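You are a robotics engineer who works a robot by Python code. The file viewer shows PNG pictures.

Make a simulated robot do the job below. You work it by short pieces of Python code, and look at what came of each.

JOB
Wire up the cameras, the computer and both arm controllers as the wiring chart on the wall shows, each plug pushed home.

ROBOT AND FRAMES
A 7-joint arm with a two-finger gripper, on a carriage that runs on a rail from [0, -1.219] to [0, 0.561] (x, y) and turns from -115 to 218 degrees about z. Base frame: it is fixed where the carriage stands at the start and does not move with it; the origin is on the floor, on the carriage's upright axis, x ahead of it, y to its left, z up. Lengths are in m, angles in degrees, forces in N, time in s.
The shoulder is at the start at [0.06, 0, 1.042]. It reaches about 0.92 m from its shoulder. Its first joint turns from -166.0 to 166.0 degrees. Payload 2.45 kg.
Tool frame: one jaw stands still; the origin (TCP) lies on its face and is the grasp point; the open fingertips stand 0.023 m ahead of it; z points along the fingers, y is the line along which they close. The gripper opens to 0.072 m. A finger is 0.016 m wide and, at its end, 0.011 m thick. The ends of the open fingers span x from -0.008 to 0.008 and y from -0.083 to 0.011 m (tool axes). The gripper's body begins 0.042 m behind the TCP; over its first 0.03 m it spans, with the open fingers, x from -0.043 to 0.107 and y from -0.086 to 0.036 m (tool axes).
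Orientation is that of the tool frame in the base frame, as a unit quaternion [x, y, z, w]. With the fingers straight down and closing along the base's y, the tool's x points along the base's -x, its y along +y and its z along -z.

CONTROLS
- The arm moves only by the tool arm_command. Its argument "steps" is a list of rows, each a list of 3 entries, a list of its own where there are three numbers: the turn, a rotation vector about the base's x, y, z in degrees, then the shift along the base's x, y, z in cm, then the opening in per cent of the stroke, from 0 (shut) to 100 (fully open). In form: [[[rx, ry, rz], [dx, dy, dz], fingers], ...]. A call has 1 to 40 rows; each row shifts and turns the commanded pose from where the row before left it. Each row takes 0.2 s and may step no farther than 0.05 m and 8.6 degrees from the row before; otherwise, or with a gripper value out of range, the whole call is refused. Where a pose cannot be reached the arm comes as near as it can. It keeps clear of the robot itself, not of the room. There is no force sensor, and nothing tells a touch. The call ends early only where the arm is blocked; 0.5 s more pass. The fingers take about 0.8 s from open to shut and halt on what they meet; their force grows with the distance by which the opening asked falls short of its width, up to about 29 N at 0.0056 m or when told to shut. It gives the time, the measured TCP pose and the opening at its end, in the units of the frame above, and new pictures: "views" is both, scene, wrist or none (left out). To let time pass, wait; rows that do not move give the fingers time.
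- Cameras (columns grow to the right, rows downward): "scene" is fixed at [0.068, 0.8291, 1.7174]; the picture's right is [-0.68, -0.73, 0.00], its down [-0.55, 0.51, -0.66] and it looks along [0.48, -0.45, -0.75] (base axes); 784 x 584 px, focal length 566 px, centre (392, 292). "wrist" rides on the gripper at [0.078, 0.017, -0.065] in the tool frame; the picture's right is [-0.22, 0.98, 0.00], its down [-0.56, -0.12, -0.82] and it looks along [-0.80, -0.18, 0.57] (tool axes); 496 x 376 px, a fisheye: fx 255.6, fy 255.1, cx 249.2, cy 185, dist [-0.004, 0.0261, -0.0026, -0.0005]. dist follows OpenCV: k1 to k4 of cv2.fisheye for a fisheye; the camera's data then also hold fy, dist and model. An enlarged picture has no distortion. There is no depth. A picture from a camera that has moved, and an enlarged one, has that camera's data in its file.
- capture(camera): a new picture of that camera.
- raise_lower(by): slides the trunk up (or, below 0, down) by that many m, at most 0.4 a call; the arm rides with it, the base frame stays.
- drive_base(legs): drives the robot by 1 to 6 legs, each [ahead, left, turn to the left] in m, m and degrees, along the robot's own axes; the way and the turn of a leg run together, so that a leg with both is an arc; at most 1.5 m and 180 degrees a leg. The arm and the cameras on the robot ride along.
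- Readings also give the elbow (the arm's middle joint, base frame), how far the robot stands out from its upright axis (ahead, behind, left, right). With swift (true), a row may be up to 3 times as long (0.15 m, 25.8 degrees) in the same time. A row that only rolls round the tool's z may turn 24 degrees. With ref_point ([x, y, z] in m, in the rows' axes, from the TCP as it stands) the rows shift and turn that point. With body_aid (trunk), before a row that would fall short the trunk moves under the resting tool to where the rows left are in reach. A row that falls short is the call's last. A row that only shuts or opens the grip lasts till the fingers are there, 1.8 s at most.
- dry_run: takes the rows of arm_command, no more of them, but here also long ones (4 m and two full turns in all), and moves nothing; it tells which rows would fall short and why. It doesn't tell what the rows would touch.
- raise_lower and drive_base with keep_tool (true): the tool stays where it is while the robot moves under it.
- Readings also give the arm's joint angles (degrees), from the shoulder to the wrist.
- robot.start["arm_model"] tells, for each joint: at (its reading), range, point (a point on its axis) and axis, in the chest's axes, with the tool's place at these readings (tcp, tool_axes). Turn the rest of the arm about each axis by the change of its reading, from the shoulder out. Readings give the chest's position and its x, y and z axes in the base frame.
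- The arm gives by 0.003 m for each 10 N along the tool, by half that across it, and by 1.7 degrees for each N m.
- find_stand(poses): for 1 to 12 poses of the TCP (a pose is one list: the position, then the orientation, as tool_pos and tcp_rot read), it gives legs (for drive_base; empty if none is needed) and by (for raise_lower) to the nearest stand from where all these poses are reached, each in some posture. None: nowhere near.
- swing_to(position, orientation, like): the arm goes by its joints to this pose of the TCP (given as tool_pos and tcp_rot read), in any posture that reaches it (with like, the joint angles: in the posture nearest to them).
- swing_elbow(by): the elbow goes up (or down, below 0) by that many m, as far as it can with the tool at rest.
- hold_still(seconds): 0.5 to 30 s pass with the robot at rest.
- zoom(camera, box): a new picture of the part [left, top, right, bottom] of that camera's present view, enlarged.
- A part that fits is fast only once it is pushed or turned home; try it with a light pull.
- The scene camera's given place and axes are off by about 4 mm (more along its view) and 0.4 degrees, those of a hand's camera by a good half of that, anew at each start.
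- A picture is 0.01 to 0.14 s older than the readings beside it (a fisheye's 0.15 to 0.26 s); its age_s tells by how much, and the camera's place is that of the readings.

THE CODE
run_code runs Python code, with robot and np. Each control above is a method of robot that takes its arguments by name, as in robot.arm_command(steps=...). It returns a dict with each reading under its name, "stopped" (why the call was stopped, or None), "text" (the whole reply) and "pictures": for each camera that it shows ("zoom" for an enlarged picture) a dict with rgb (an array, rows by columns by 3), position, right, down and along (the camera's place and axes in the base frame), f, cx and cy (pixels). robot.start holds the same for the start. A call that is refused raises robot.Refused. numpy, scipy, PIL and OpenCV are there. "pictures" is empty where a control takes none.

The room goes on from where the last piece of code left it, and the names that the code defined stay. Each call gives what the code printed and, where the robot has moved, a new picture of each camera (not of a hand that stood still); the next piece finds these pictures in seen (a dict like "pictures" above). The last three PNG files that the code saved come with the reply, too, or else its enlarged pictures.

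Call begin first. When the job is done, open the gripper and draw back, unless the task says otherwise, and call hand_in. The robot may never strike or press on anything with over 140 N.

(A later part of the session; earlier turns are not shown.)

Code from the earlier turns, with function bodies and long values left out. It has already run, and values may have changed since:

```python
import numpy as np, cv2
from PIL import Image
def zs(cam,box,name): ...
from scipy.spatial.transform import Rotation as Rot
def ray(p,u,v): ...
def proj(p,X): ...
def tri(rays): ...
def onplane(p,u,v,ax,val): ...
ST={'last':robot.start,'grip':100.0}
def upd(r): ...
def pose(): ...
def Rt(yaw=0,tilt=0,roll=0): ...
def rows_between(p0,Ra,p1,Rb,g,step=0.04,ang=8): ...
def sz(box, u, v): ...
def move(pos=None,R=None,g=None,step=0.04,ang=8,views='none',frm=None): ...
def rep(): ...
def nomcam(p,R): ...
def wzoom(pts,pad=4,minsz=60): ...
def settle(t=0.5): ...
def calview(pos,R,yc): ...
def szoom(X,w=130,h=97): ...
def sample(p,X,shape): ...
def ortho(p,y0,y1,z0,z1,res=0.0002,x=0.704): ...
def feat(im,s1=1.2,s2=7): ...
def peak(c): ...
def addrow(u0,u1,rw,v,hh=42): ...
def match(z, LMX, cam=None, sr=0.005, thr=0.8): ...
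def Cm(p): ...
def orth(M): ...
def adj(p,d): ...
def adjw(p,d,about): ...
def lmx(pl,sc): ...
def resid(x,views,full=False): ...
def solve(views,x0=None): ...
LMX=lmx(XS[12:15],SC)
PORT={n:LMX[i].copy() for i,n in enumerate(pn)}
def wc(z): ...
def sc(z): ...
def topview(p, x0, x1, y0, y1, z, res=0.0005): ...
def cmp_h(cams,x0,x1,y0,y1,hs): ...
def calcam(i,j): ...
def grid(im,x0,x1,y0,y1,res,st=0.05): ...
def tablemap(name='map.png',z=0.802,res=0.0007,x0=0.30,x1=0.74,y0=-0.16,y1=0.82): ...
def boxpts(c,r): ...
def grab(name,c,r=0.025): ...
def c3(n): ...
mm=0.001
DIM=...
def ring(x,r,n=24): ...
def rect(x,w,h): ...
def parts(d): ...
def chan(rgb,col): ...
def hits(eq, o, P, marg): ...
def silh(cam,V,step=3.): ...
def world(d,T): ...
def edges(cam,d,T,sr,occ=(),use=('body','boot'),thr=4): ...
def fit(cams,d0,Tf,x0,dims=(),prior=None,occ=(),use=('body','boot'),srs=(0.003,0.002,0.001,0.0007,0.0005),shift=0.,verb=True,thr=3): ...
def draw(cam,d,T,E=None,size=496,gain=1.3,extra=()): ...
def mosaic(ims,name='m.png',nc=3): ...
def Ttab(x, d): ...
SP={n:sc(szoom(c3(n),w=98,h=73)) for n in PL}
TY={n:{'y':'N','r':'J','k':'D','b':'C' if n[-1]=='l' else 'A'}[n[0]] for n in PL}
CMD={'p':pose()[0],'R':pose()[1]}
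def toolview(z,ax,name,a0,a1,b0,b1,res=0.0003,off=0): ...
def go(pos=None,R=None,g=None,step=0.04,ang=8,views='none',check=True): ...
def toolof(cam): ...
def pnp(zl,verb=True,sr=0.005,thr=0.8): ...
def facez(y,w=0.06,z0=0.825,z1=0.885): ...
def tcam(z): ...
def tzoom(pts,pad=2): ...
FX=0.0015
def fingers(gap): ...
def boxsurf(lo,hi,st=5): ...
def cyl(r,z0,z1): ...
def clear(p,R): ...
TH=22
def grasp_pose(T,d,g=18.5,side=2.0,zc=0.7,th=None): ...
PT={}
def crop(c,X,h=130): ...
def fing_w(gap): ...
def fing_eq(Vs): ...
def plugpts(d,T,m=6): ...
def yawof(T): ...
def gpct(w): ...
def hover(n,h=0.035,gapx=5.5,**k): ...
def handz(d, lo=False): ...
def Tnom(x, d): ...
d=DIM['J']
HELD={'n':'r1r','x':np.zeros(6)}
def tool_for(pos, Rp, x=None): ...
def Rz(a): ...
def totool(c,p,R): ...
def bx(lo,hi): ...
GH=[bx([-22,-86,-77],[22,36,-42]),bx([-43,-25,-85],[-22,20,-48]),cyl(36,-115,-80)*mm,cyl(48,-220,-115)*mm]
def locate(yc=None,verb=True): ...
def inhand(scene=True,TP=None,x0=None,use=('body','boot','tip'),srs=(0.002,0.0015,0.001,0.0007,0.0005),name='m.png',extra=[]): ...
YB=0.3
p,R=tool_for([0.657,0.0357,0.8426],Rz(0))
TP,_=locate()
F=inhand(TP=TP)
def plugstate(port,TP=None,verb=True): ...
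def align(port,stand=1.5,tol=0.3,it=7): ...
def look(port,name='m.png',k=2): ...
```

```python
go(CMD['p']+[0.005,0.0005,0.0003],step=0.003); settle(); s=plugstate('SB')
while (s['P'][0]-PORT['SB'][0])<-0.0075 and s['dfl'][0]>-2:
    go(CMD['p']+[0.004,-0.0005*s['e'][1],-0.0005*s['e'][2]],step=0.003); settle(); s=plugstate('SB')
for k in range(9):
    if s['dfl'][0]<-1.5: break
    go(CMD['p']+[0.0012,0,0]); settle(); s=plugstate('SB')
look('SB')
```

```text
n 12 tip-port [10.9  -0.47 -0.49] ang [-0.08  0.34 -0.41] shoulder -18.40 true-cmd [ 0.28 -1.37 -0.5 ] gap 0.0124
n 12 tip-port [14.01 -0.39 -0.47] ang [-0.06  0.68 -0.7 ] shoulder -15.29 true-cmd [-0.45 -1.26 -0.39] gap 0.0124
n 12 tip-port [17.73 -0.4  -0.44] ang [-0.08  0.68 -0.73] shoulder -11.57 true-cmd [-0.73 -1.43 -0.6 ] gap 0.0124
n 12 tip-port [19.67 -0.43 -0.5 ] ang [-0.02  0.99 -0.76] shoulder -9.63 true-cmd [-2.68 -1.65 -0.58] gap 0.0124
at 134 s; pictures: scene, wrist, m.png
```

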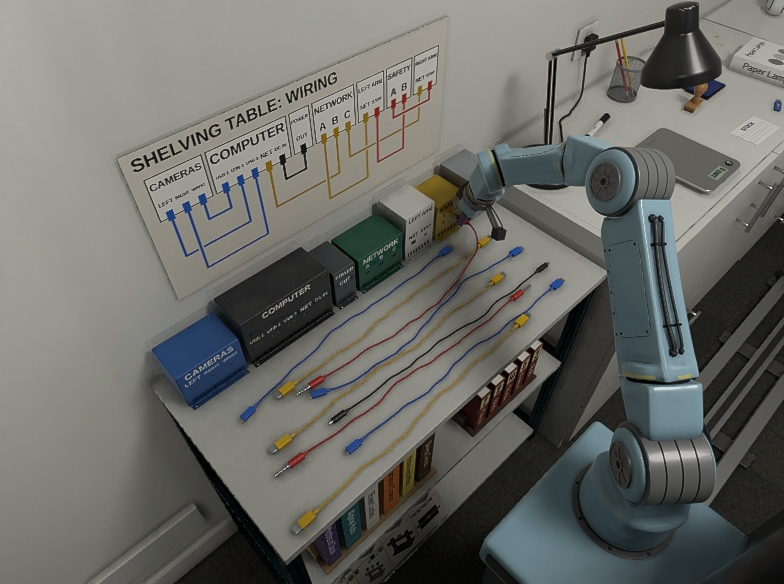

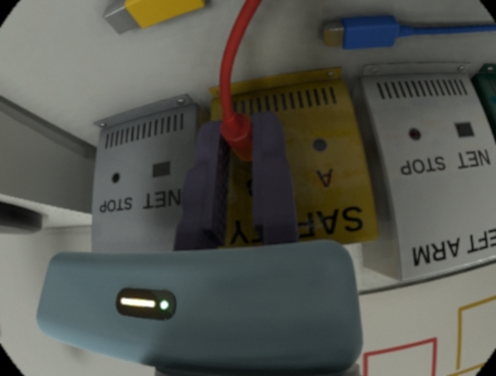

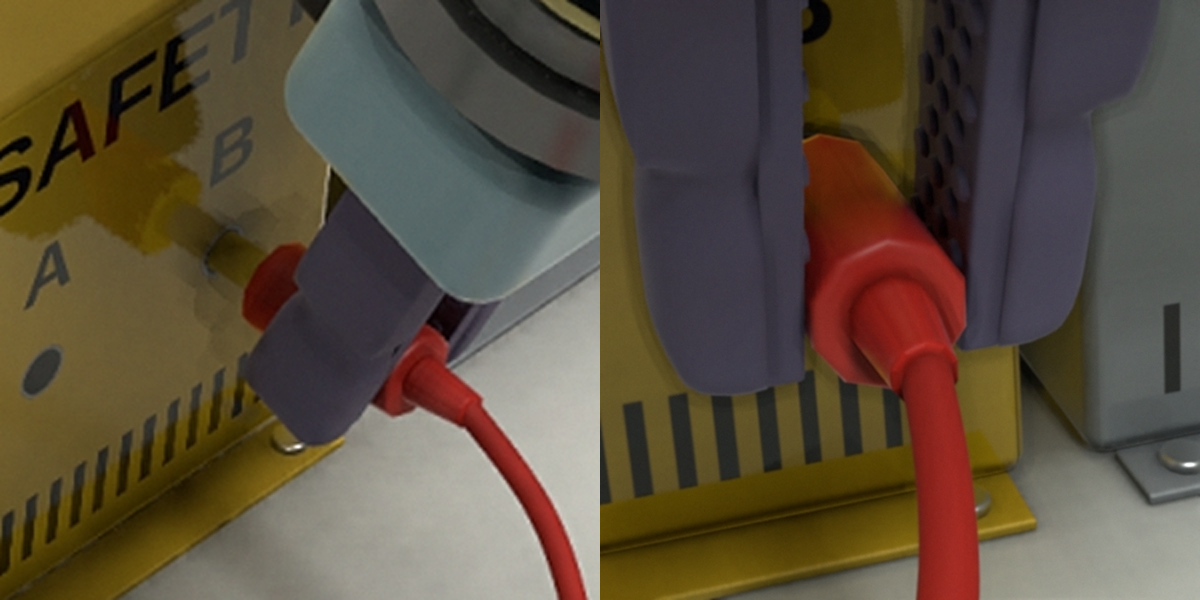

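```python
def nudge(dp=(0,0,0),rv=(0,0,0),about=None):
    D=Rot.from_rotvec(rv,degrees=True).as_matrix()
    if about is None:
        o,B=Tnom(HELD['x'],DIM[TY[HELD['n']]]); about=CMD['p']+CMD['R']@o
    go(about+D@(CMD['p']-about)+np.array(dp)*mm,D@CMD['R'],step=0.003); settle()
print(Rot.from_matrix(CMD['R']@Tnom(HELD['x'],d)[1]).as_rotvec(degrees=True))
nudge((0,-0.6,-1.3),(0,-0.7,0.5)); s=plugstate('SB')
nudge((1,0,0)); s=plugstate('SB')
F=inhand(TP=s['TP'])
```

```text
[-0.0017  0.1659 -0.2423]
n 12 tip-port [21.02 -0.4  -0.38] ang [ 0.04 -0.45  0.04] shoulder -8.28 true-cmd [-1.63 -1.58 -0.21] gap 0.0124
n 12 tip-port [21.56 -0.42 -0.39] ang [ 0.   -0.43 -0.05] shoulder -7.74 true-cmd [-2.07 -1.5  -0.22] gap 0.0124
fit n 123 med mm 0.095 x [-0.23  0.32 -0.1   0.09 -1.42  0.  ] sd [0.18 0.17 0.19 0.4  0.44 0.01]
at 137 s; pictures: scene, wrist, m.png
```

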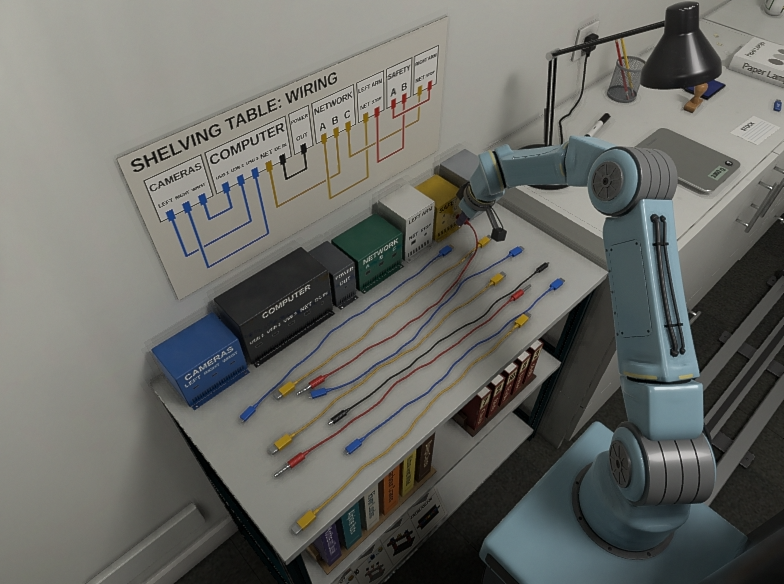

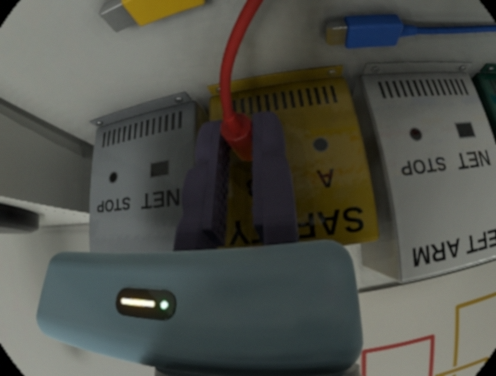

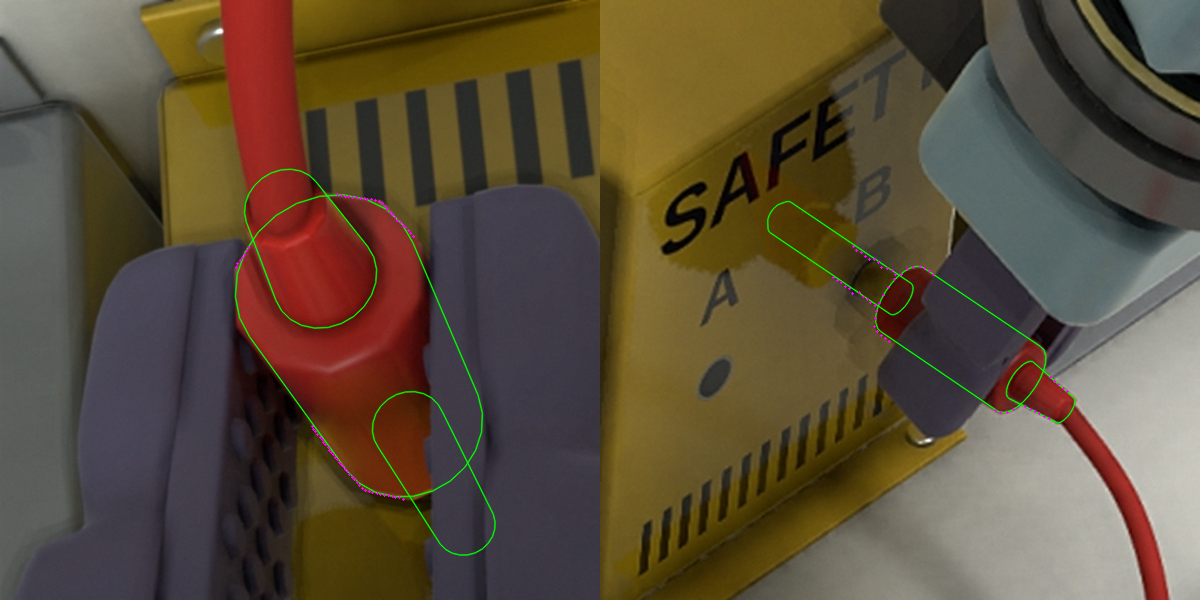

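```python
for k in range(10):
    nudge((1.2,0,0)); s=plugstate('SB')
    if s['dfl'][0]<-4.5: break
F=inhand(TP=s['TP'],use=('body','boot'))
```

```text
n 13 tip-port [21.95 -0.33 -0.31] ang [ 0.02 -0.43  0.01] shoulder -7.35 true-cmd [-2.89 -1.48 -0.13] gap 0.0124
n 12 tip-port [23.73 -0.39 -0.35] ang [ 0.02 -0.41 -0.06] shoulder -5.57 true-cmd [-2.29 -1.47 -0.16] gap 0.0124
n 12 tip-port [24.95 -0.39 -0.37] ang [ 0.03 -0.39 -0.05] shoulder -4.35 true-cmd [-2.26 -1.48 -0.15] gap 0.0124
n 13 tip-port [25.93 -0.32 -0.3 ] ang [ 0.09 -0.39  0.03] shoulder -3.37 true-cmd [-2.49 -1.51 -0.08] gap 0.0124
n 12 tip-port [27.36 -0.38 -0.35] ang [ 0.06 -0.34 -0.03] shoulder -1.94 true-cmd [-2.24 -1.5  -0.09] gap 0.0124
n 13 tip-port [28.61 -0.3  -0.23] ang [ 0.07 -0.45  0.02] shoulder -0.69 true-cmd [-2.23 -1.47 -0.06] gap 0.0124
n 12 tip-port [29.95 -0.38 -0.32] ang [ 0.07 -0.41 -0.08] shoulder 0.65 true-cmd [-2.07 -1.46 -0.12] gap 0.0124
n 13 tip-port [29.81 -0.29 -0.32] ang [ 0.12 -0.19 -0.05] shoulder 0.51 true-cmd [-3.33 -1.42  0.1 ] gap 0.0124
n 13 tip-port [29.82 -0.3  -0.41] ang [ 0.05  0.13 -0.03] shoulder 0.52 true-cmd [-4.42 -1.41  0.31] gap 0.0124
n 13 tip-port [29.82 -0.29 -0.43] ang [ 0.02  0.2  -0.07] shoulder 0.52 true-cmd [-5.59 -1.37  0.35] gap 0.0124
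fit n 92 med mm 0.059 x [-0.23  0.17 -0.16 -0.25 -1.32  0.  ] sd [0.29 0.16 0.19 0.41 0.45 0.01]
at 147 s; pictures: scene, wrist, m.png
```

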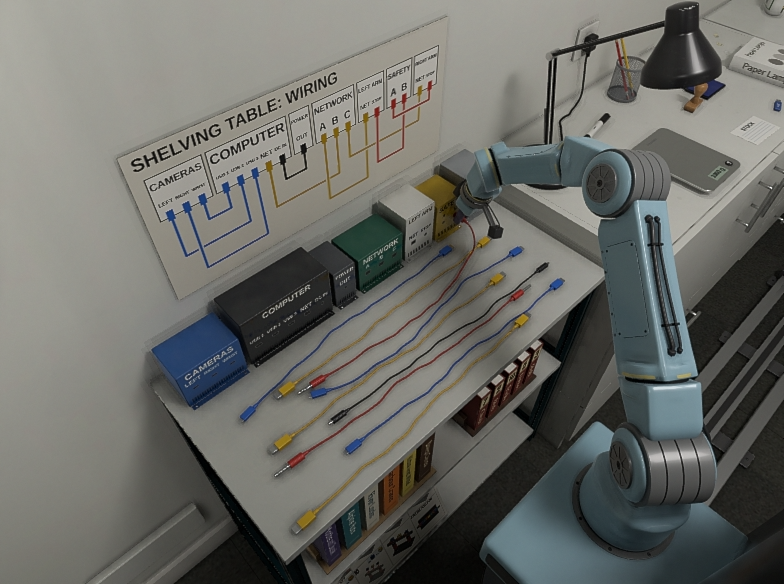

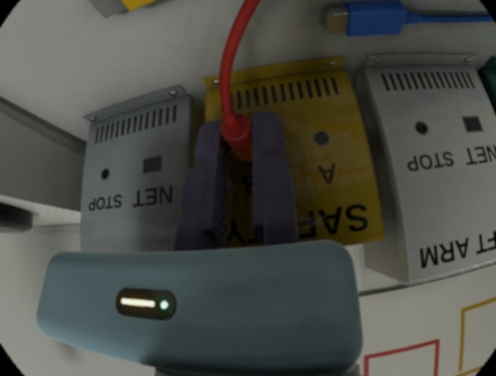

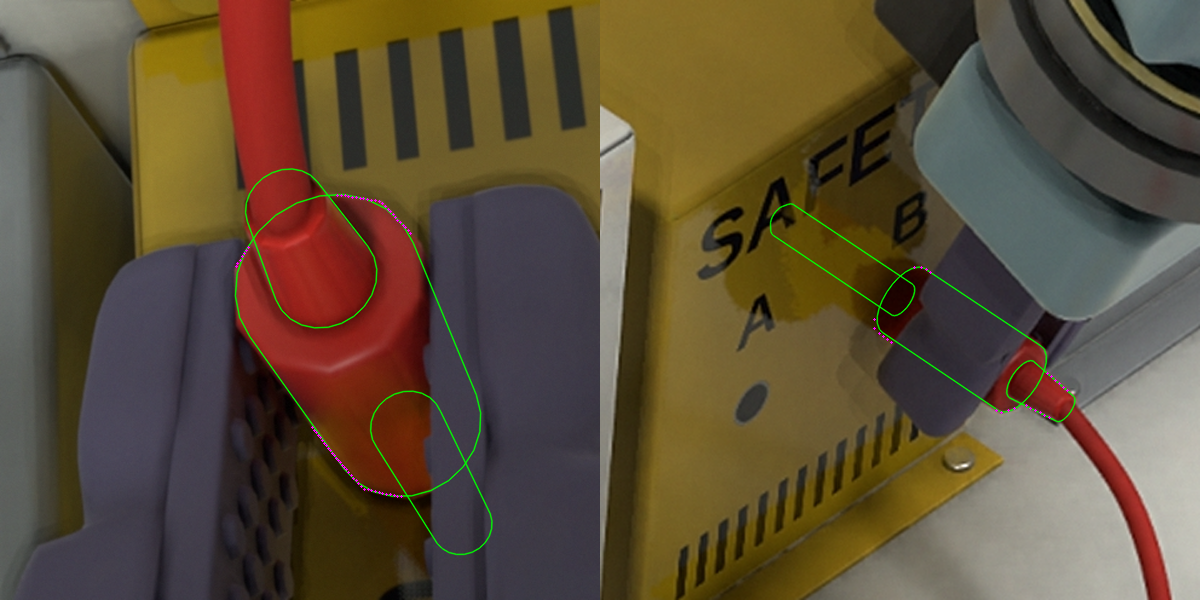

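```python
nudge((-5.8,0,0)); s=plugstate('SB')
nudge((-1.0,0,0)); s=plugstate('SB')
nudge((2.0,0,0)); s=plugstate('SB')
def release(up=0.05):
    d=DIM[TY[HELD['n']]]
    go(g=gpct(d['W']+6)); go(CMD['p']+CMD['R'][:,1]*0.002); 
    go(CMD['p']-CMD['R'][:,2]*0.02,step=0.01); go(CMD['p']+[-0.02,0,up],step=0.02)
release()
def seated(port,ty,verb=True):
    d=DIM[ty]; X=PORT[port]; c=crop(sc(szoom(X-[0.015,0,0],w=98,h=73)),X-[0.015,0,0],150)
    Tf=lambda x,d_:(X+np.array([x[0],0,0])*mm,Rot.from_euler('ZY',x[1:3],degrees=True).as_matrix())
    F=fit([c],d,Tf,[0.,0,0],prior=lambda x,d_,T:np.array([x[1]/1,x[2]/1]),srs=(0.003,0.002,0.001,0.0007),verb=False,thr=2)
    if verb: print(port,'shoulder mm %.2f'%F['x'][0],np.round(F['x'][1:],2),'med %.2f'%F['med'])
    return draw(c,d,F['T'],F['E'][0],size=450,gain=1.5)
go([0.56,-0.04,0.95],Rt(0,TH))
mosaic([seated('SB','J')]); tablemap()
```

```text
n 13 tip-port [29.85 -0.23 -0.25] ang [-0.23 -0.31  0.07] shoulder 0.55 true-cmd [ 0.05 -1.34  0.02] gap 0.0124
n 13 tip-port [29.81 -0.19 -0.22] ang [-0.19 -0.4   0.21] shoulder 0.51 true-cmd [ 0.97 -1.45 -0.04] gap 0.0124
n 13 tip-port [29.8  -0.18 -0.25] ang [-0.16 -0.34  0.24] shoulder 0.50 true-cmd [-1.03 -1.47 -0.01] gap 0.0124
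SB shoulder mm 0.18 [ 0.05 -0.32] med 0.22
at 154 s; pictures: scene, wrist, m.png, map.png
```

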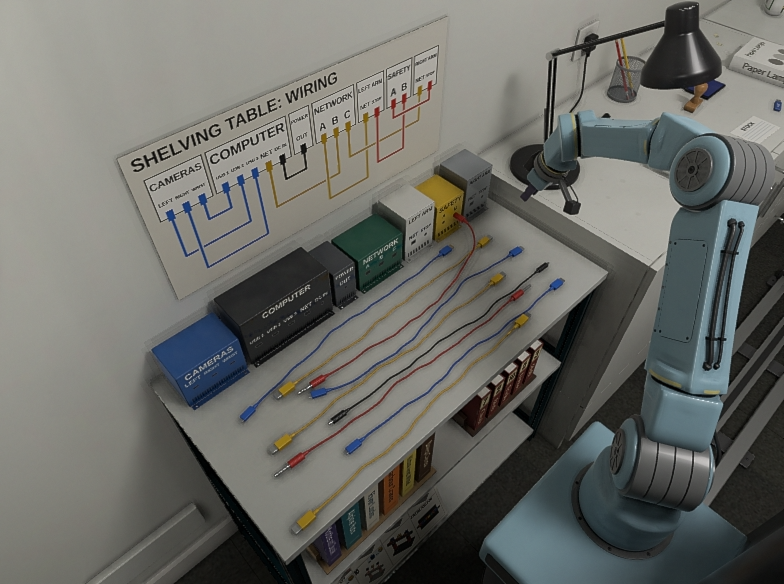

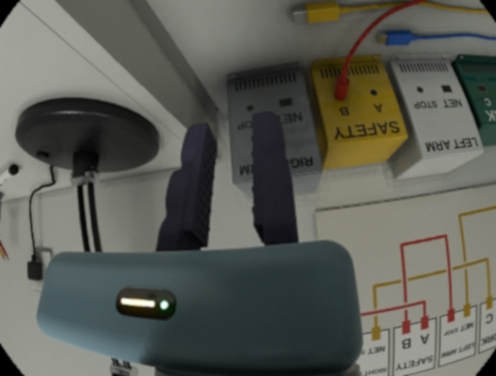

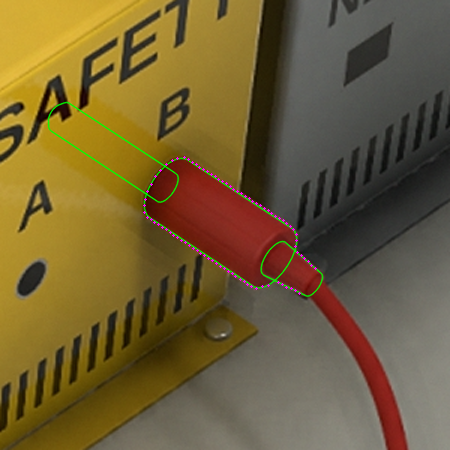

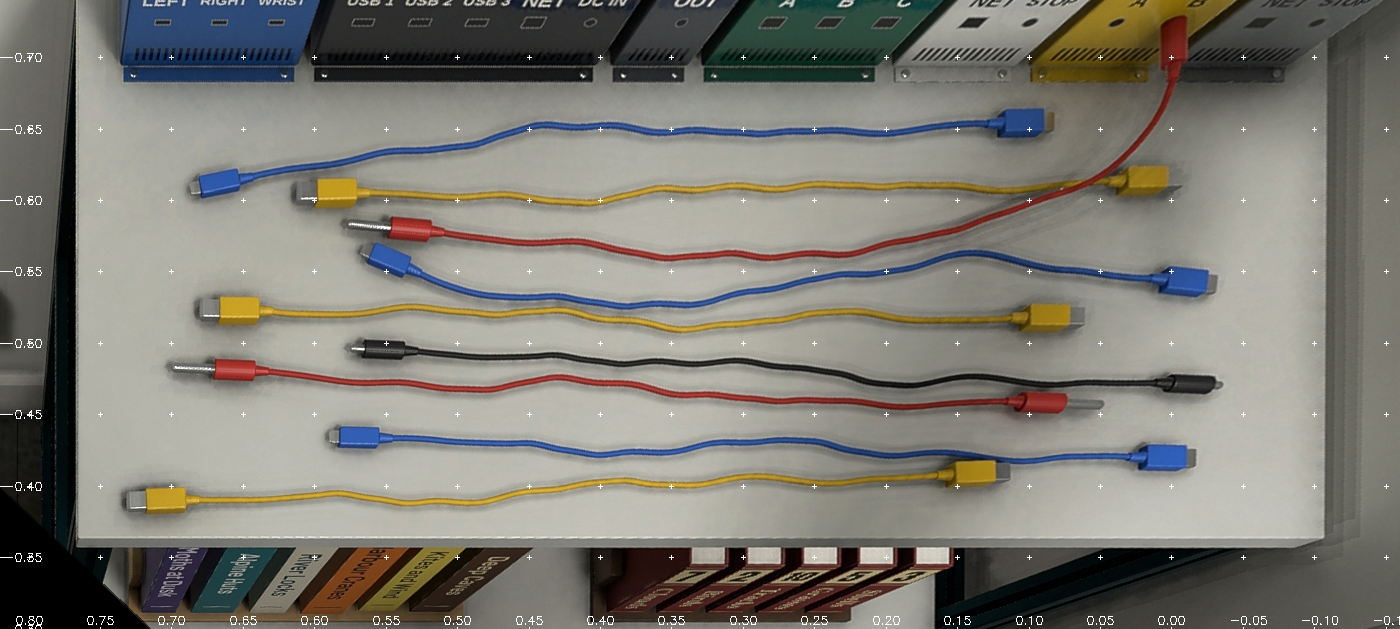

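```python
def find(n,x,y,yaw,free=False,show=True):
    d=DIM[TY[n]]; X=np.array([x,y,0.803]); ax=np.array([np.cos(np.radians(yaw)),np.sin(np.radians(yaw)),0]); c=crop(sc(szoom(X-0.012*ax,w=98,h=73)),X-0.012*ax,200)
    F=fit([c],d,Ttab,[x*1000,y*1000,yaw],srs=(0.005,0.004,0.003,0.002,0.001,0.0007)); PT[n]=F['T']; SP[n]=c
    return draw(c,d,F['T'],F['E'][0],size=500)
def locate_any():
    # hand pose from whatever labels are in view
    p,R=pose(); c=nomcam(p,R); uv=proj(c,LMX); dist=np.linalg.norm(LMX-c['position'],axis=1); inc=(0.695-c['position'][0])/dist
    ok=(uv[:,0]>15)&(uv[:,0]<481)&(uv[:,1]>15)&(uv[:,1]<240)&(inc>0.35)&(dist<0.35)
    if ok.sum()<3: return (p,R),0
    i=np.where(ok)[0]; i=i[np.argsort(uv[i,0])]; zl=[]
    for part in np.array_split(i,2 if np.ptp(uv[i,0])>130 else 1):
        zl.append(wzoom(LMX[part],pad=12))
    cs,x,n=pnp(zl); return toolof(cs[0]),n
def basecam(c,TP):
    q=dict(c); q.pop('ch',None); q['position']=TP[0]+TP[1]@c['position']
    for k in('right','down','along'): q[k]=TP[1]@c[k]
    return q
def hover(n,h=0.035,gapx=5.5,zc=1.2,full=False,**k):
    d=DIM[TY[n]]; T=PT[n]; p,R=grasp_pose(T,d,zc=zc,**k); print('clear',clear(p,R))
    go(p+[0,0,h],R,g=gpct(d['W']+gapx)); settle(); rep()
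    TP,nn=locate_any()
    if nn<5: TP=((pose()[0]+CMD['p'])/2,CMD['R'])
    print('true-cmd',np.round((TP[0]-CMD['p'])*1000,2))
    c=basecam(tcam(wzoom(plugpts(d,T,16))),TP); fw=[V@TP[1].T+TP[0] for V in fingers(ST['last']['finger_gap'])]
    x0=[T[0][0]*1000,T[0][1]*1000,yawof(T),0,0,0]
    pr=lambda x,d_,T_: np.array([x[3]/3,x[4]/(10 if full else 1.),x[5]/(0.01 if d['rnd'] else 15 if full else 1.)])
    F=fit([c,SP[n]],d,Ttab,x0,prior=pr,occ=[fing_eq(fw),[]],srs=(0.003,0.002,0.001,0.0007))
    print('scene est',np.round(T[0]*1000,1),round(yawof(T),1))
    p,R=grasp_pose(F['T'],d,zc=zc,**k); sd=k.get('side',2.0)
    foot=[np.array([[x+FX*1000,y,23] for x in(-8,8) for y in ys])*mm@R.T+p for ys in((0,10),(-d['W']-gapx,-d['W']-gapx-10))]
    ST['off']=TP[0]-CMD['p']
    mosaic([draw(c,d,F['T'],F['E'][0],extra=foot,size=560),draw(SP[n],d,F['T'],F['E'][1],extra=foot,size=560)])
    return F
im=find('r1l',0.580,0.547,86)
go([0.55,0.25,0.93],Rt(20,TH)); go([0.57,0.48,0.90],Rt(80,TH))
F=hover('r1l',side=1.5,gapx=5)
```

```text
fit n 113 med mm 0.086 x [579.93 548.46  84.81] sd [0.09 0.11 0.23]
clear 39.5
pos [0.5704 0.5232 0.8581] err mm [ 1.0176 -0.2708 -0.784 ] deg [-0.0347 -0.043  -0.1018] gap 0.0179 q [14.3, 48.1, 49.4, 99.4, -36.1, 42.6, -56.2]
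pnp n 10 med 0.122 corr [-0.96 -1.07  0.34] [-0.25 -0.13 -0.06]
true-cmd [ 1.8  -1.38 -0.22]
fit n 217 med mm 0.084 x [579.61 548.62  85.13   0.78  -0.9   -0.  ] sd [0.07 0.09 0.26 0.12 0.47 0.01]
scene est [579.9 548.5 804. ] 84.8
at 160 s; pictures: scene, wrist, m.png
```

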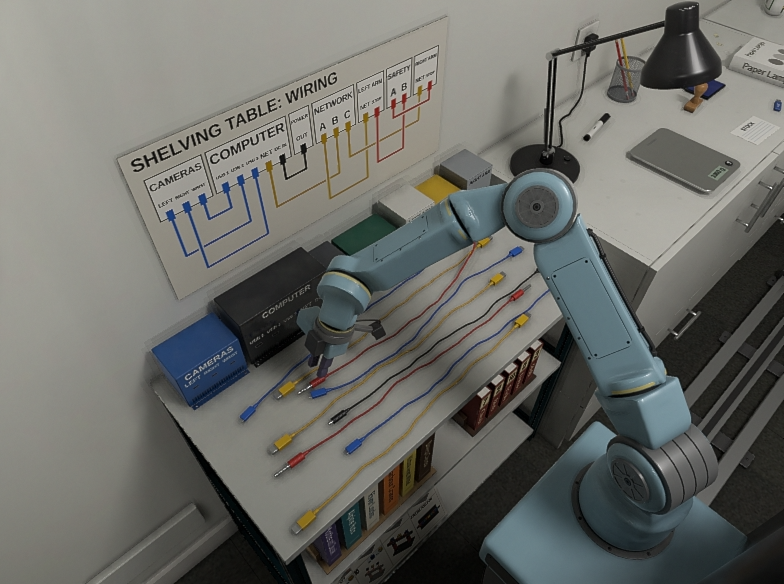

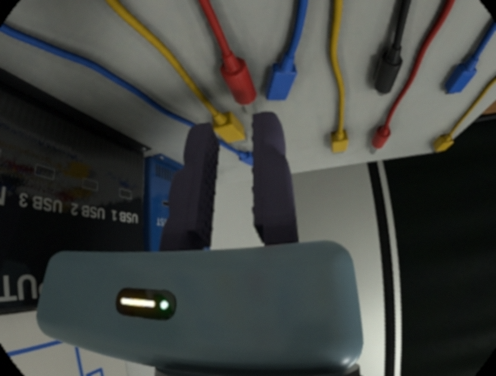

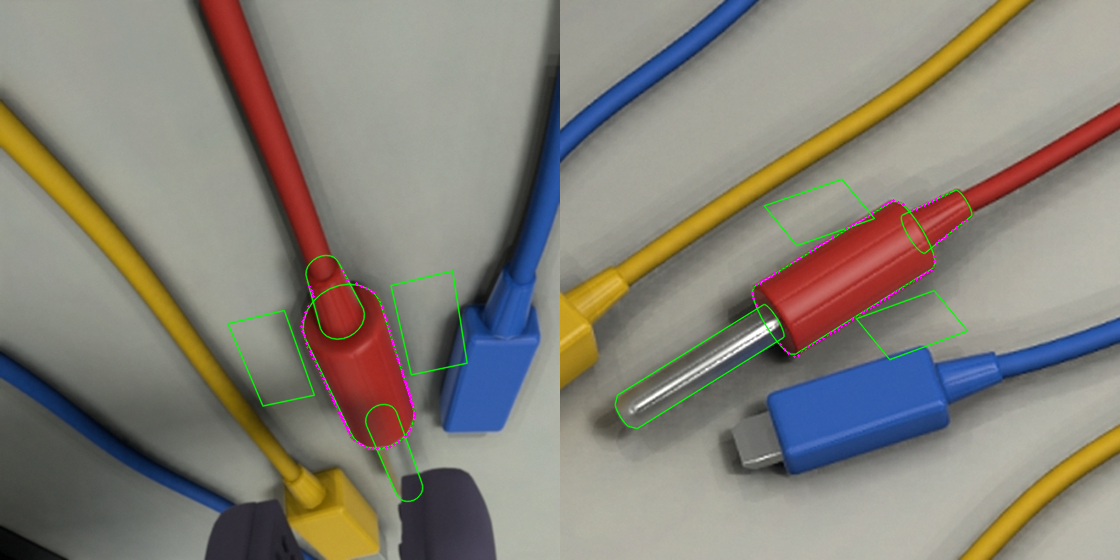

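```python
ZT=0.7984
PT['r1l']=F['T']; d=DIM['J']; p,R=grasp_pose(F['T'],d,side=1.5,g=19.3,zc=1.2); p=p-ST['off']*[0.7,0.7,0]; print(p)
for h in (0.008,0.003,0.0015,0.0):
    go(p+[0,0,h],R,step=0.012); settle(); TP,nn=locate_any(); print(h,'true z',round(TP[0][2],5),'true-cmd',np.round((TP[0]-CMD['p'])*1000,2))
z0=handz(d); mosaic([np.clip(z0['rgb']*1.4,0,255).astype(np.uint8)])
```

```text
[0.5681 0.5238 0.8245]
pnp n 4 med 0.130 corr [-1.18 -0.27 -1.02] [-0.04 -0.   -0.01]
0.008 true z 0.83236 true-cmd [ 1.23 -1.85 -0.13]
pnp n 3 med 0.070 corr [ 0.48 -1.19  0.54] [-0.05 -0.06 -0.08]
0.003 true z 0.82784 true-cmd [ 2.16 -2.    0.36]
pnp n 3 med 0.070 corr [ 0.48 -1.2   0.53] [-0.05 -0.06 -0.08]
0.0015 true z 0.82772 true-cmd [ 2.16 -2.    1.74]
pnp n 4 med 0.050 corr [ 0.13 -0.72 -1.53] [-0.15  0.06 -0.05]
0.0 true z 0.8273 true-cmd [ 2.33 -2.07  2.81]
at 164 s; pictures: scene, wrist, m.png
```

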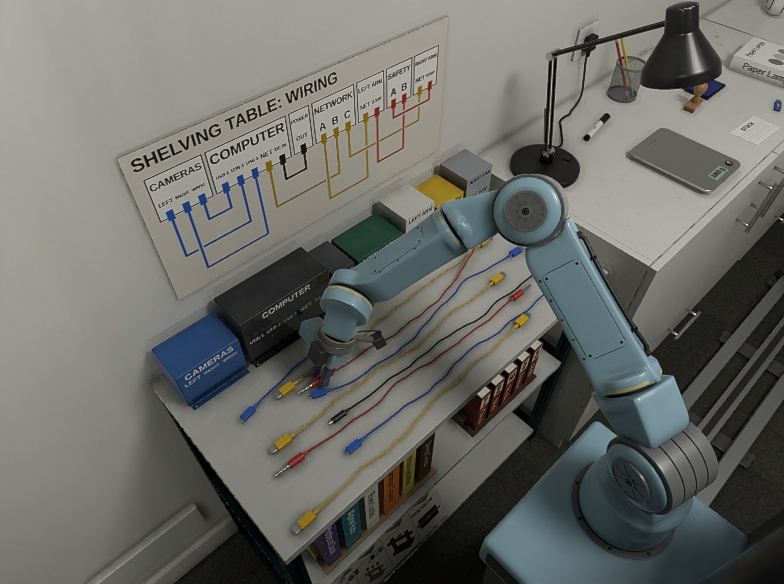

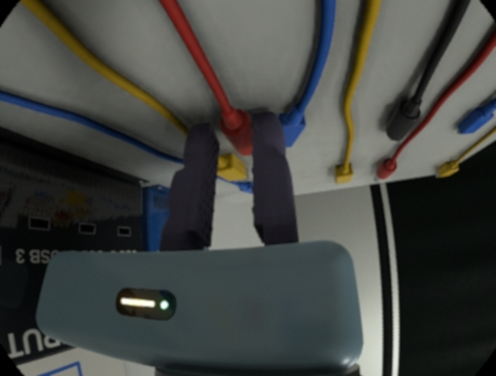

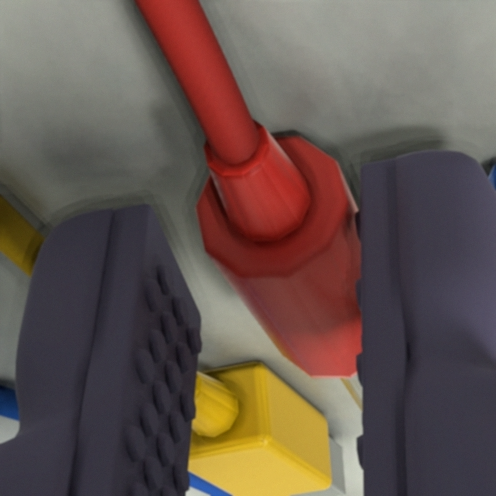

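```python
go(p+[0,0,0.005]); go(g=gpct(d['W']+1.8)); 
p2=p+np.array([0.0003,-0.001,0])
for h in (0.003,0.0015,0.0):
    go(p2+[0,0,h],R,step=0.012); settle(); TP,nn=locate_any(); print(h,'true z',round(TP[0][2],5),'true-cmd',np.round((TP[0]-CMD['p'])*1000,2),ST['last']['finger_gap'])
z0=tzoom(np.array([[0.015,-0.04,0.03],[0.015,0.03,0.03],[-0.01,0,0]])); zz=crop(sc(szoom(p2-[0,0,0.02],w=98,h=73)),p2-[0,0,0.02],150)
mosaic([np.clip(z0['rgb']*1.4,0,255).astype(np.uint8),cv2.resize(np.clip(zz['rgb']*1.5,0,255).astype(np.uint8),(600,600),interpolation=cv2.INTER_CUBIC)])
```

```text
pnp n 4 med 0.052 corr [-0.76 -0.4   0.11] [-0.17 -0.04  0.04]
0.003 true z 0.82678 true-cmd [ 1.54 -1.07 -0.71] 0.0153
pnp n 3 med 0.027 corr [0.7  0.22 0.16] [-0.13 -0.   -0.05]
0.0015 true z 0.82581 true-cmd [ 1.6  -1.28 -0.17] 0.0153
pnp n 4 med 0.016 corr [-0.21 -0.36  0.  ] [-0.06 -0.    0.01]
0.0 true z 0.8245 true-cmd [ 1.07 -1.6   0.01] 0.0153
at 169 s; pictures: scene, wrist, m.png
```

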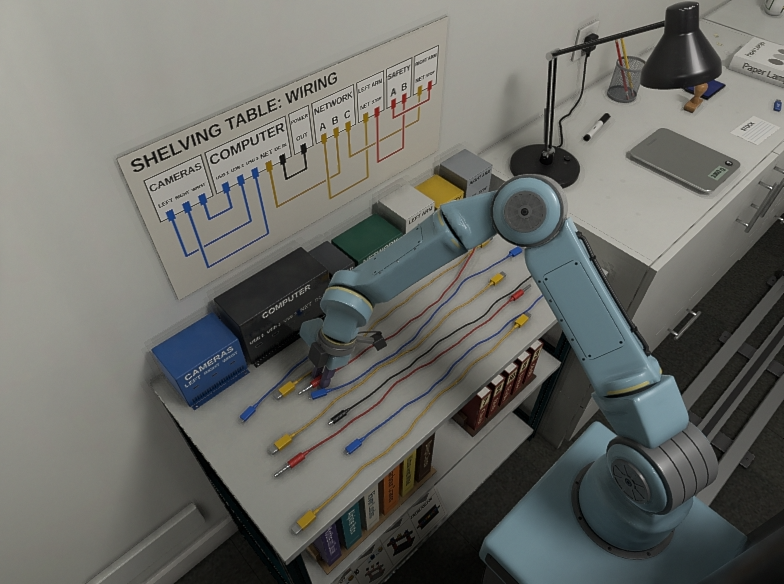

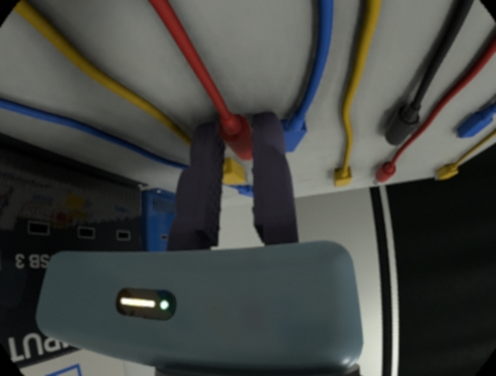

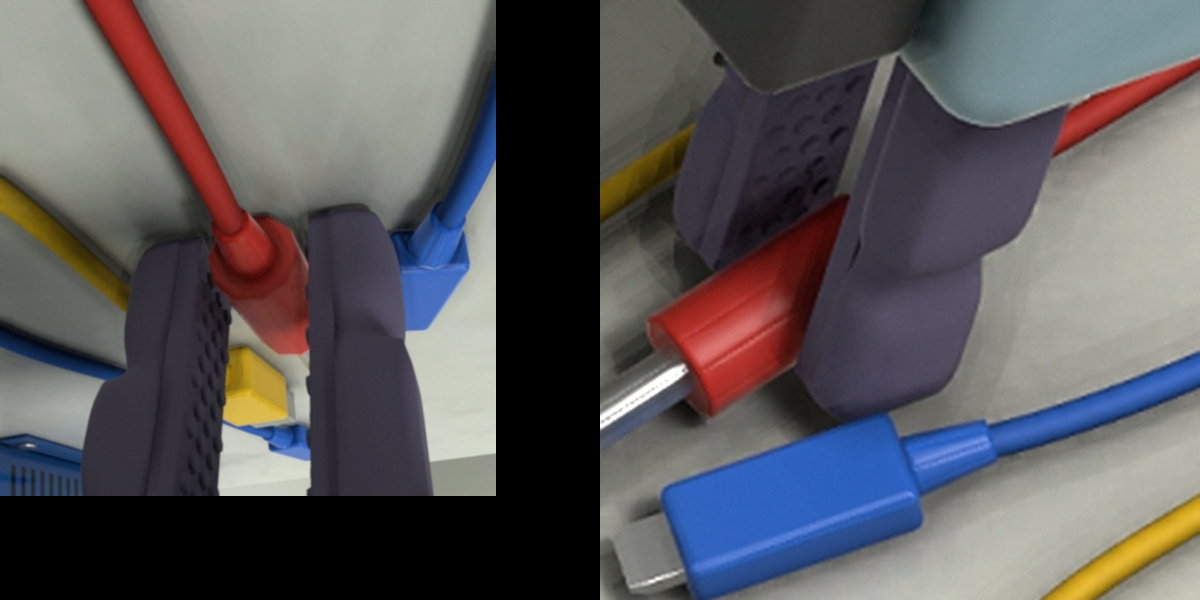

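```python
def pgo(pos,yaw,step=0.03,ang=6,pitch=0):
    p,R=tool_for(pos,Rot.from_euler('ZY',[yaw,pitch],degrees=True).as_matrix()); c=clear(p,R)
    if c<3: raise RuntimeError('clearance %s'%c)
    go(p,R,step=step,ang=ang)
def snap(box=(140,140,630,570)):
    z=robot.zoom(camera='scene',box=list(box))['pictures']['zoom']; return np.clip(z['rgb']*1.3,0,255).astype(np.uint8)
go(g=0); settle(); print(ST['last']['finger_gap'])
HELD={'n':'r1l','x':np.array([2.,0,-0.5,0,0,0])}
go(CMD['p']+[0,0,0.03],step=0.015)
pgo([0.58,0.50,0.92],80); pgo([0.56,0.38,1.0],50); i1=snap()
pgo([0.54,0.24,1.04],20); i2=snap()
pgo([0.54,0.14,1.03],0); i3=snap()
pgo([0.60,0.135,0.94],0,step=0.02); i4=snap()
mosaic([i1,i2,i3,i4],nc=2)
```

```text
0.0123
at 178 s; pictures: scene, wrist, m.png
```

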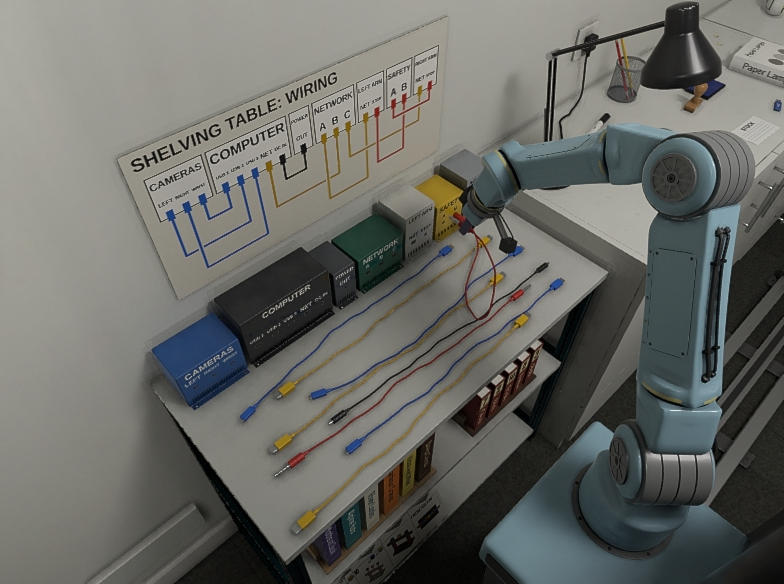

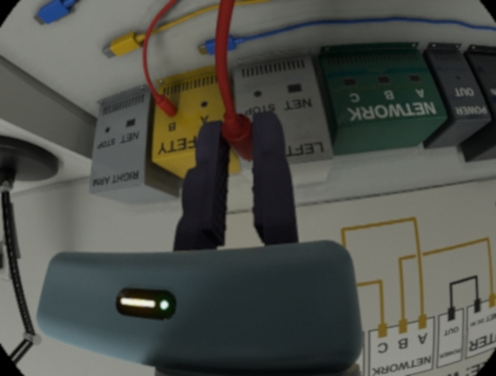

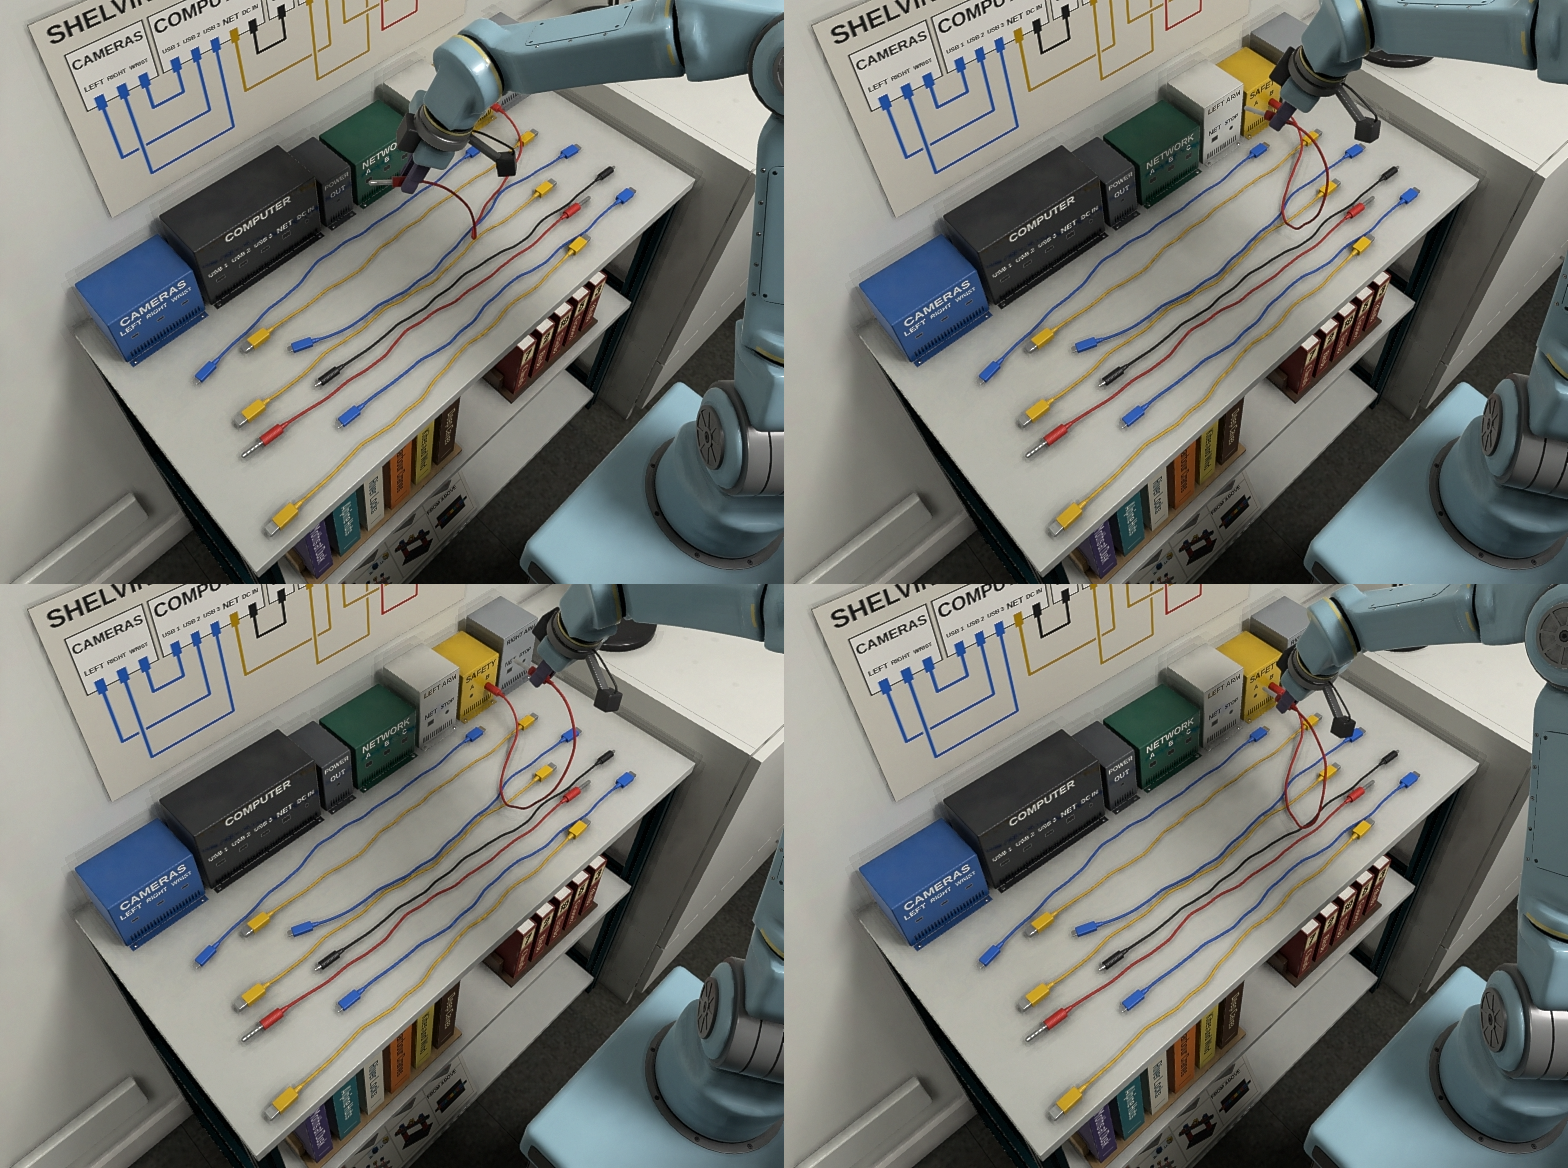

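```python
def align(port,stand=1.5,tol=0.35,it=7,bias=(0,0)):
    for k in range(it):
        s=plugstate(port); 
        if s['n']<3: raise RuntimeError('too few landmarks')
        e=s['e']-[-stand,bias[0],bias[1]]; a=s['a'].copy()
        if DIM[TY[HELD['n']]]['rnd']: a[0]=0
        a=np.where(abs(a)>0.45,a,0)
        if np.hypot(e[1],e[2])<tol and abs(e[0])<0.9 and not a.any(): break
        if k>0: a*=0.7; e[1:]*=0.8
        if e[0]<-3: e[0]+=0.7
        D=Rot.from_rotvec(-a,degrees=True).as_matrix()
        p=CMD['p']-e*mm+(D-np.eye(3))@(s['TP'][0]-s['tip'])
        go(p,D@CMD['R'],step=0.005); settle()
    return s
def approach(port,dist=9):
    d=DIM[TY[HELD['n']]]; X=PORT[port]-[(d['Lt']+dist)*mm,0,0]
    pgo(X+[-0.008,0,0.025],0,step=0.02); pgo(X,0,step=0.012); settle()
approach('LSTOP'); TP,_=locate(); F=inhand(TP=TP); HELD['x']=F['x'].copy(); s=align('LSTOP')
```

```text
pnp n 10 med 0.063 corr [-1.24 -0.18  0.43] [-0.04 -0.04  0.05]
fit n 127 med mm 0.088 x [ 1.46  0.52 -0.83  0.7  -1.34  0.  ] sd [0.22 0.2  0.25 0.45 0.54 0.01]
n 10 tip-port [-8.48  0.21 -0.1 ] ang [-0.21 -1.27  0.71] shoulder -37.77 true-cmd [ 1.09 -0.6  -0.41] gap 0.0123
n 11 tip-port [-2.43 -0.61  0.19] ang [-0.04 -0.36 -0.08] shoulder -31.73 true-cmd [ 0.73 -1.19 -0.55] gap 0.0123
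n 12 tip-port [-1.76  0.24  0.18] ang [-0.04 -0.34 -0.09] shoulder -31.05 true-cmd [ 0.49 -0.82 -0.39] gap 0.0123
at 183 s; pictures: scene, wrist, m.png
```

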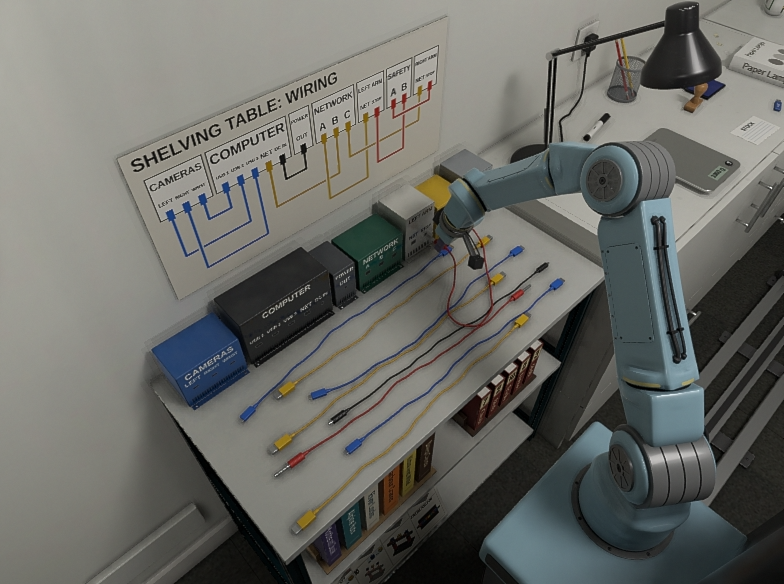

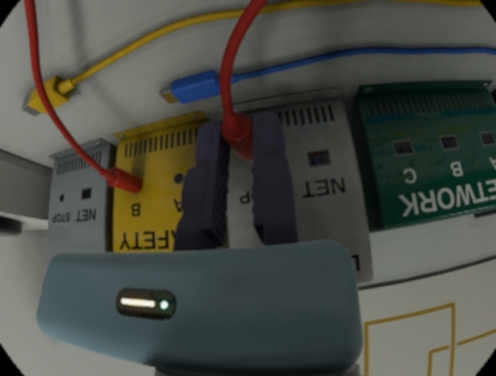

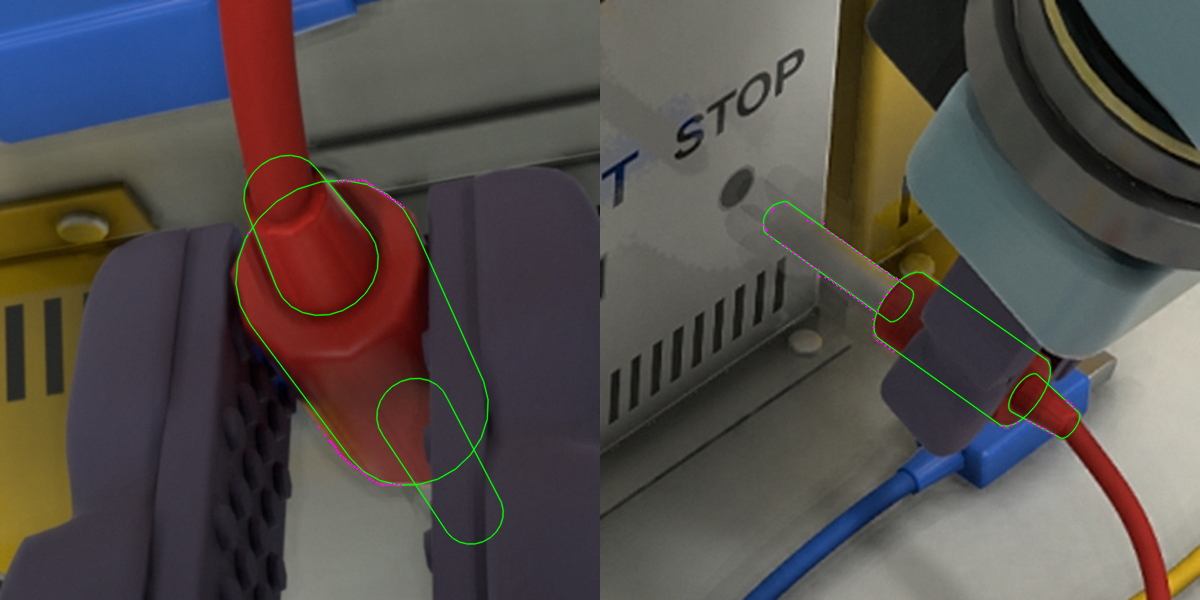

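```python
def push(port,s,maxd=6.0):
    d=DIM[TY[HELD['n']]]; d0=s['dfl'][0]; comp=0; stall=0; last=s['e'][0]; long=d['Lt']>20
    for k in range(45):
        sh=s['e'][0]-d['Lt']; f=max(0,d0-s['dfl'][0])
        st=1.5 if s['e'][0]<3 else (3.0 if sh<-4.5 else 1.3)
        dc=(min(f,3)-comp) if abs(min(f,3)-comp)>0.9 and s['e'][0]>3 else 0; comp+=dc
        nudge((st,0,-0.2*dc),(0,-0.2*dc,0)); s=plugstate(port)
        if s['n']<3: raise RuntimeError('too few landmarks')
        f=d0-s['dfl'][0]; adv=s['e'][0]-last; last=s['e'][0]; sh=s['e'][0]-d['Lt']
        stall=stall+1 if adv<0.25 else 0
        if s['e'][0]<2.0 and f>2.2:
            print('RIM'); nudge((-f-2,0,0)); return 'rim',s
        if stall>=2 and sh>-1.5 and f>3.5: 
            print('HOME',round(sh,2)); break
        if f>maxd:
            print('LIMIT',round(sh,2)); nudge((-f,0,0.2*comp),(0,0.2*comp,0)); return 'limit',s
    nudge((-f,0,0.2*comp),(0,0.2*comp,0)); s1=plugstate(port)
    nudge((-0.8,0,0)); s2=plugstate(port); nudge((1.6,0,0)); s=plugstate(port)
    return 'home',s
print(clear(*tool_for(PORT['LSTOP'],np.eye(3))))
res,s=push('LSTOP',s); look('LSTOP')
```

```text
4.7
n 12 tip-port [-0.38  0.28  1.1 ] ang [-0.06 -0.26 -0.13] shoulder -29.68 true-cmd [ 0.39 -0.74  0.6 ] gap 0.0123
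n 12 tip-port [1.03 0.32 0.99] ang [-0.03 -0.26 -0.11] shoulder -28.27 true-cmd [ 0.31 -0.72  0.5 ] gap 0.0123
n 12 tip-port [2.51 0.39 0.91] ang [-0.03 -0.25 -0.11] shoulder -26.79 true-cmd [ 0.29 -0.65  0.42] gap 0.0123
n 12 tip-port [4.18 0.46 0.8 ] ang [-0.04 -0.36 -0.06] shoulder -25.12 true-cmd [ 0.41 -0.62  0.21] gap 0.0123
n 13 tip-port [7.46 0.67 0.81] ang [-0.02 -0.27 -0.05] shoulder -21.84 true-cmd [ 0.72 -0.44  0.3 ] gap 0.0123
n 13 tip-port [10.09  0.66  0.88] ang [ 0.02 -0.18  0.04] shoulder -19.21 true-cmd [ 0.38 -0.56  0.48] gap 0.0123
n 13 tip-port [11.56  0.6   0.89] ang [ 0.06 -0.08  0.07] shoulder -17.74 true-cmd [-1.13 -0.66  0.58] gap 0.0123
n 13 tip-port [15.44  0.58  0.82] ang [ 0.   -0.33  0.08] shoulder -13.86 true-cmd [-0.22 -0.67  0.74] gap 0.0123
n 13 tip-port [17.2   0.61  0.85] ang [-0.   -0.09 -0.04] shoulder -12.10 true-cmd [-1.42 -0.51  0.73] gap 0.0123
n 13 tip-port [18.98  0.59  0.82] ang [ 0.05 -0.12  0.02] shoulder -10.32 true-cmd [-2.58 -0.61  1.03] gap 0.0123
n 13 tip-port [22.4   0.58  0.82] ang [ 0.18 -0.6   0.07] shoulder -6.89 true-cmd [-2.25 -0.71  0.9 ] gap 0.0123
n 13 tip-port [25.49  0.52  0.81] ang [ 0.19 -0.67  0.11] shoulder -3.81 true-cmd [-2.19 -0.82  0.82] gap 0.0123
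n 13 tip-port [26.94  0.51  0.8 ] ang [ 0.15 -0.66  0.  ] shoulder -2.36 true-cmd [-2.03 -0.71  0.82] gap 0.0123
n 13 tip-port [27.77  0.49  0.79] ang [ 0.18 -0.66  0.08] shoulder -1.53 true-cmd [-2.5  -0.81  0.81] gap 0.0123
n 13 tip-port [29.12  0.49  0.8 ] ang [ 0.14 -0.66 -0.04] shoulder -0.17 true-cmd [-2.44 -0.68  0.81] gap 0.0123
n 13 tip-port [29.6   0.47  0.7 ] ang [ 0.17 -0.32 -0.06] shoulder 0.30 true-cmd [-3.14 -0.69  1.06] gap 0.0123
n 13 tip-port [29.6   0.47  0.68] ang [ 0.18 -0.32 -0.04] shoulder 0.30 true-cmd [-4.44 -0.72  1.04] gap 0.0123
n 13 tip-port [29.66  0.46  0.7 ] ang [ 0.18 -0.35 -0.07] shoulder 0.36 true-cmd [-5.69 -0.69  1.03] gap 0.0123
HOME 0.36
n 14 tip-port [29.67  0.5   0.71] ang [ 0.08 -0.33  0.01] shoulder 0.37 true-cmd [ 0.28 -0.7   0.16] gap 0.0123
n 14 tip-port [29.67  0.5   0.7 ] ang [ 0.07 -0.34  0.01] shoulder 0.37 true-cmd [ 1.08 -0.69  0.15] gap 0.0123
n 14 tip-port [29.67  0.49  0.68] ang [ 0.08 -0.26 -0.03] shoulder 0.37 true-cmd [-0.49 -0.67  0.2 ] gap 0.0123
at 205 s; pictures: scene, wrist, m.png
```

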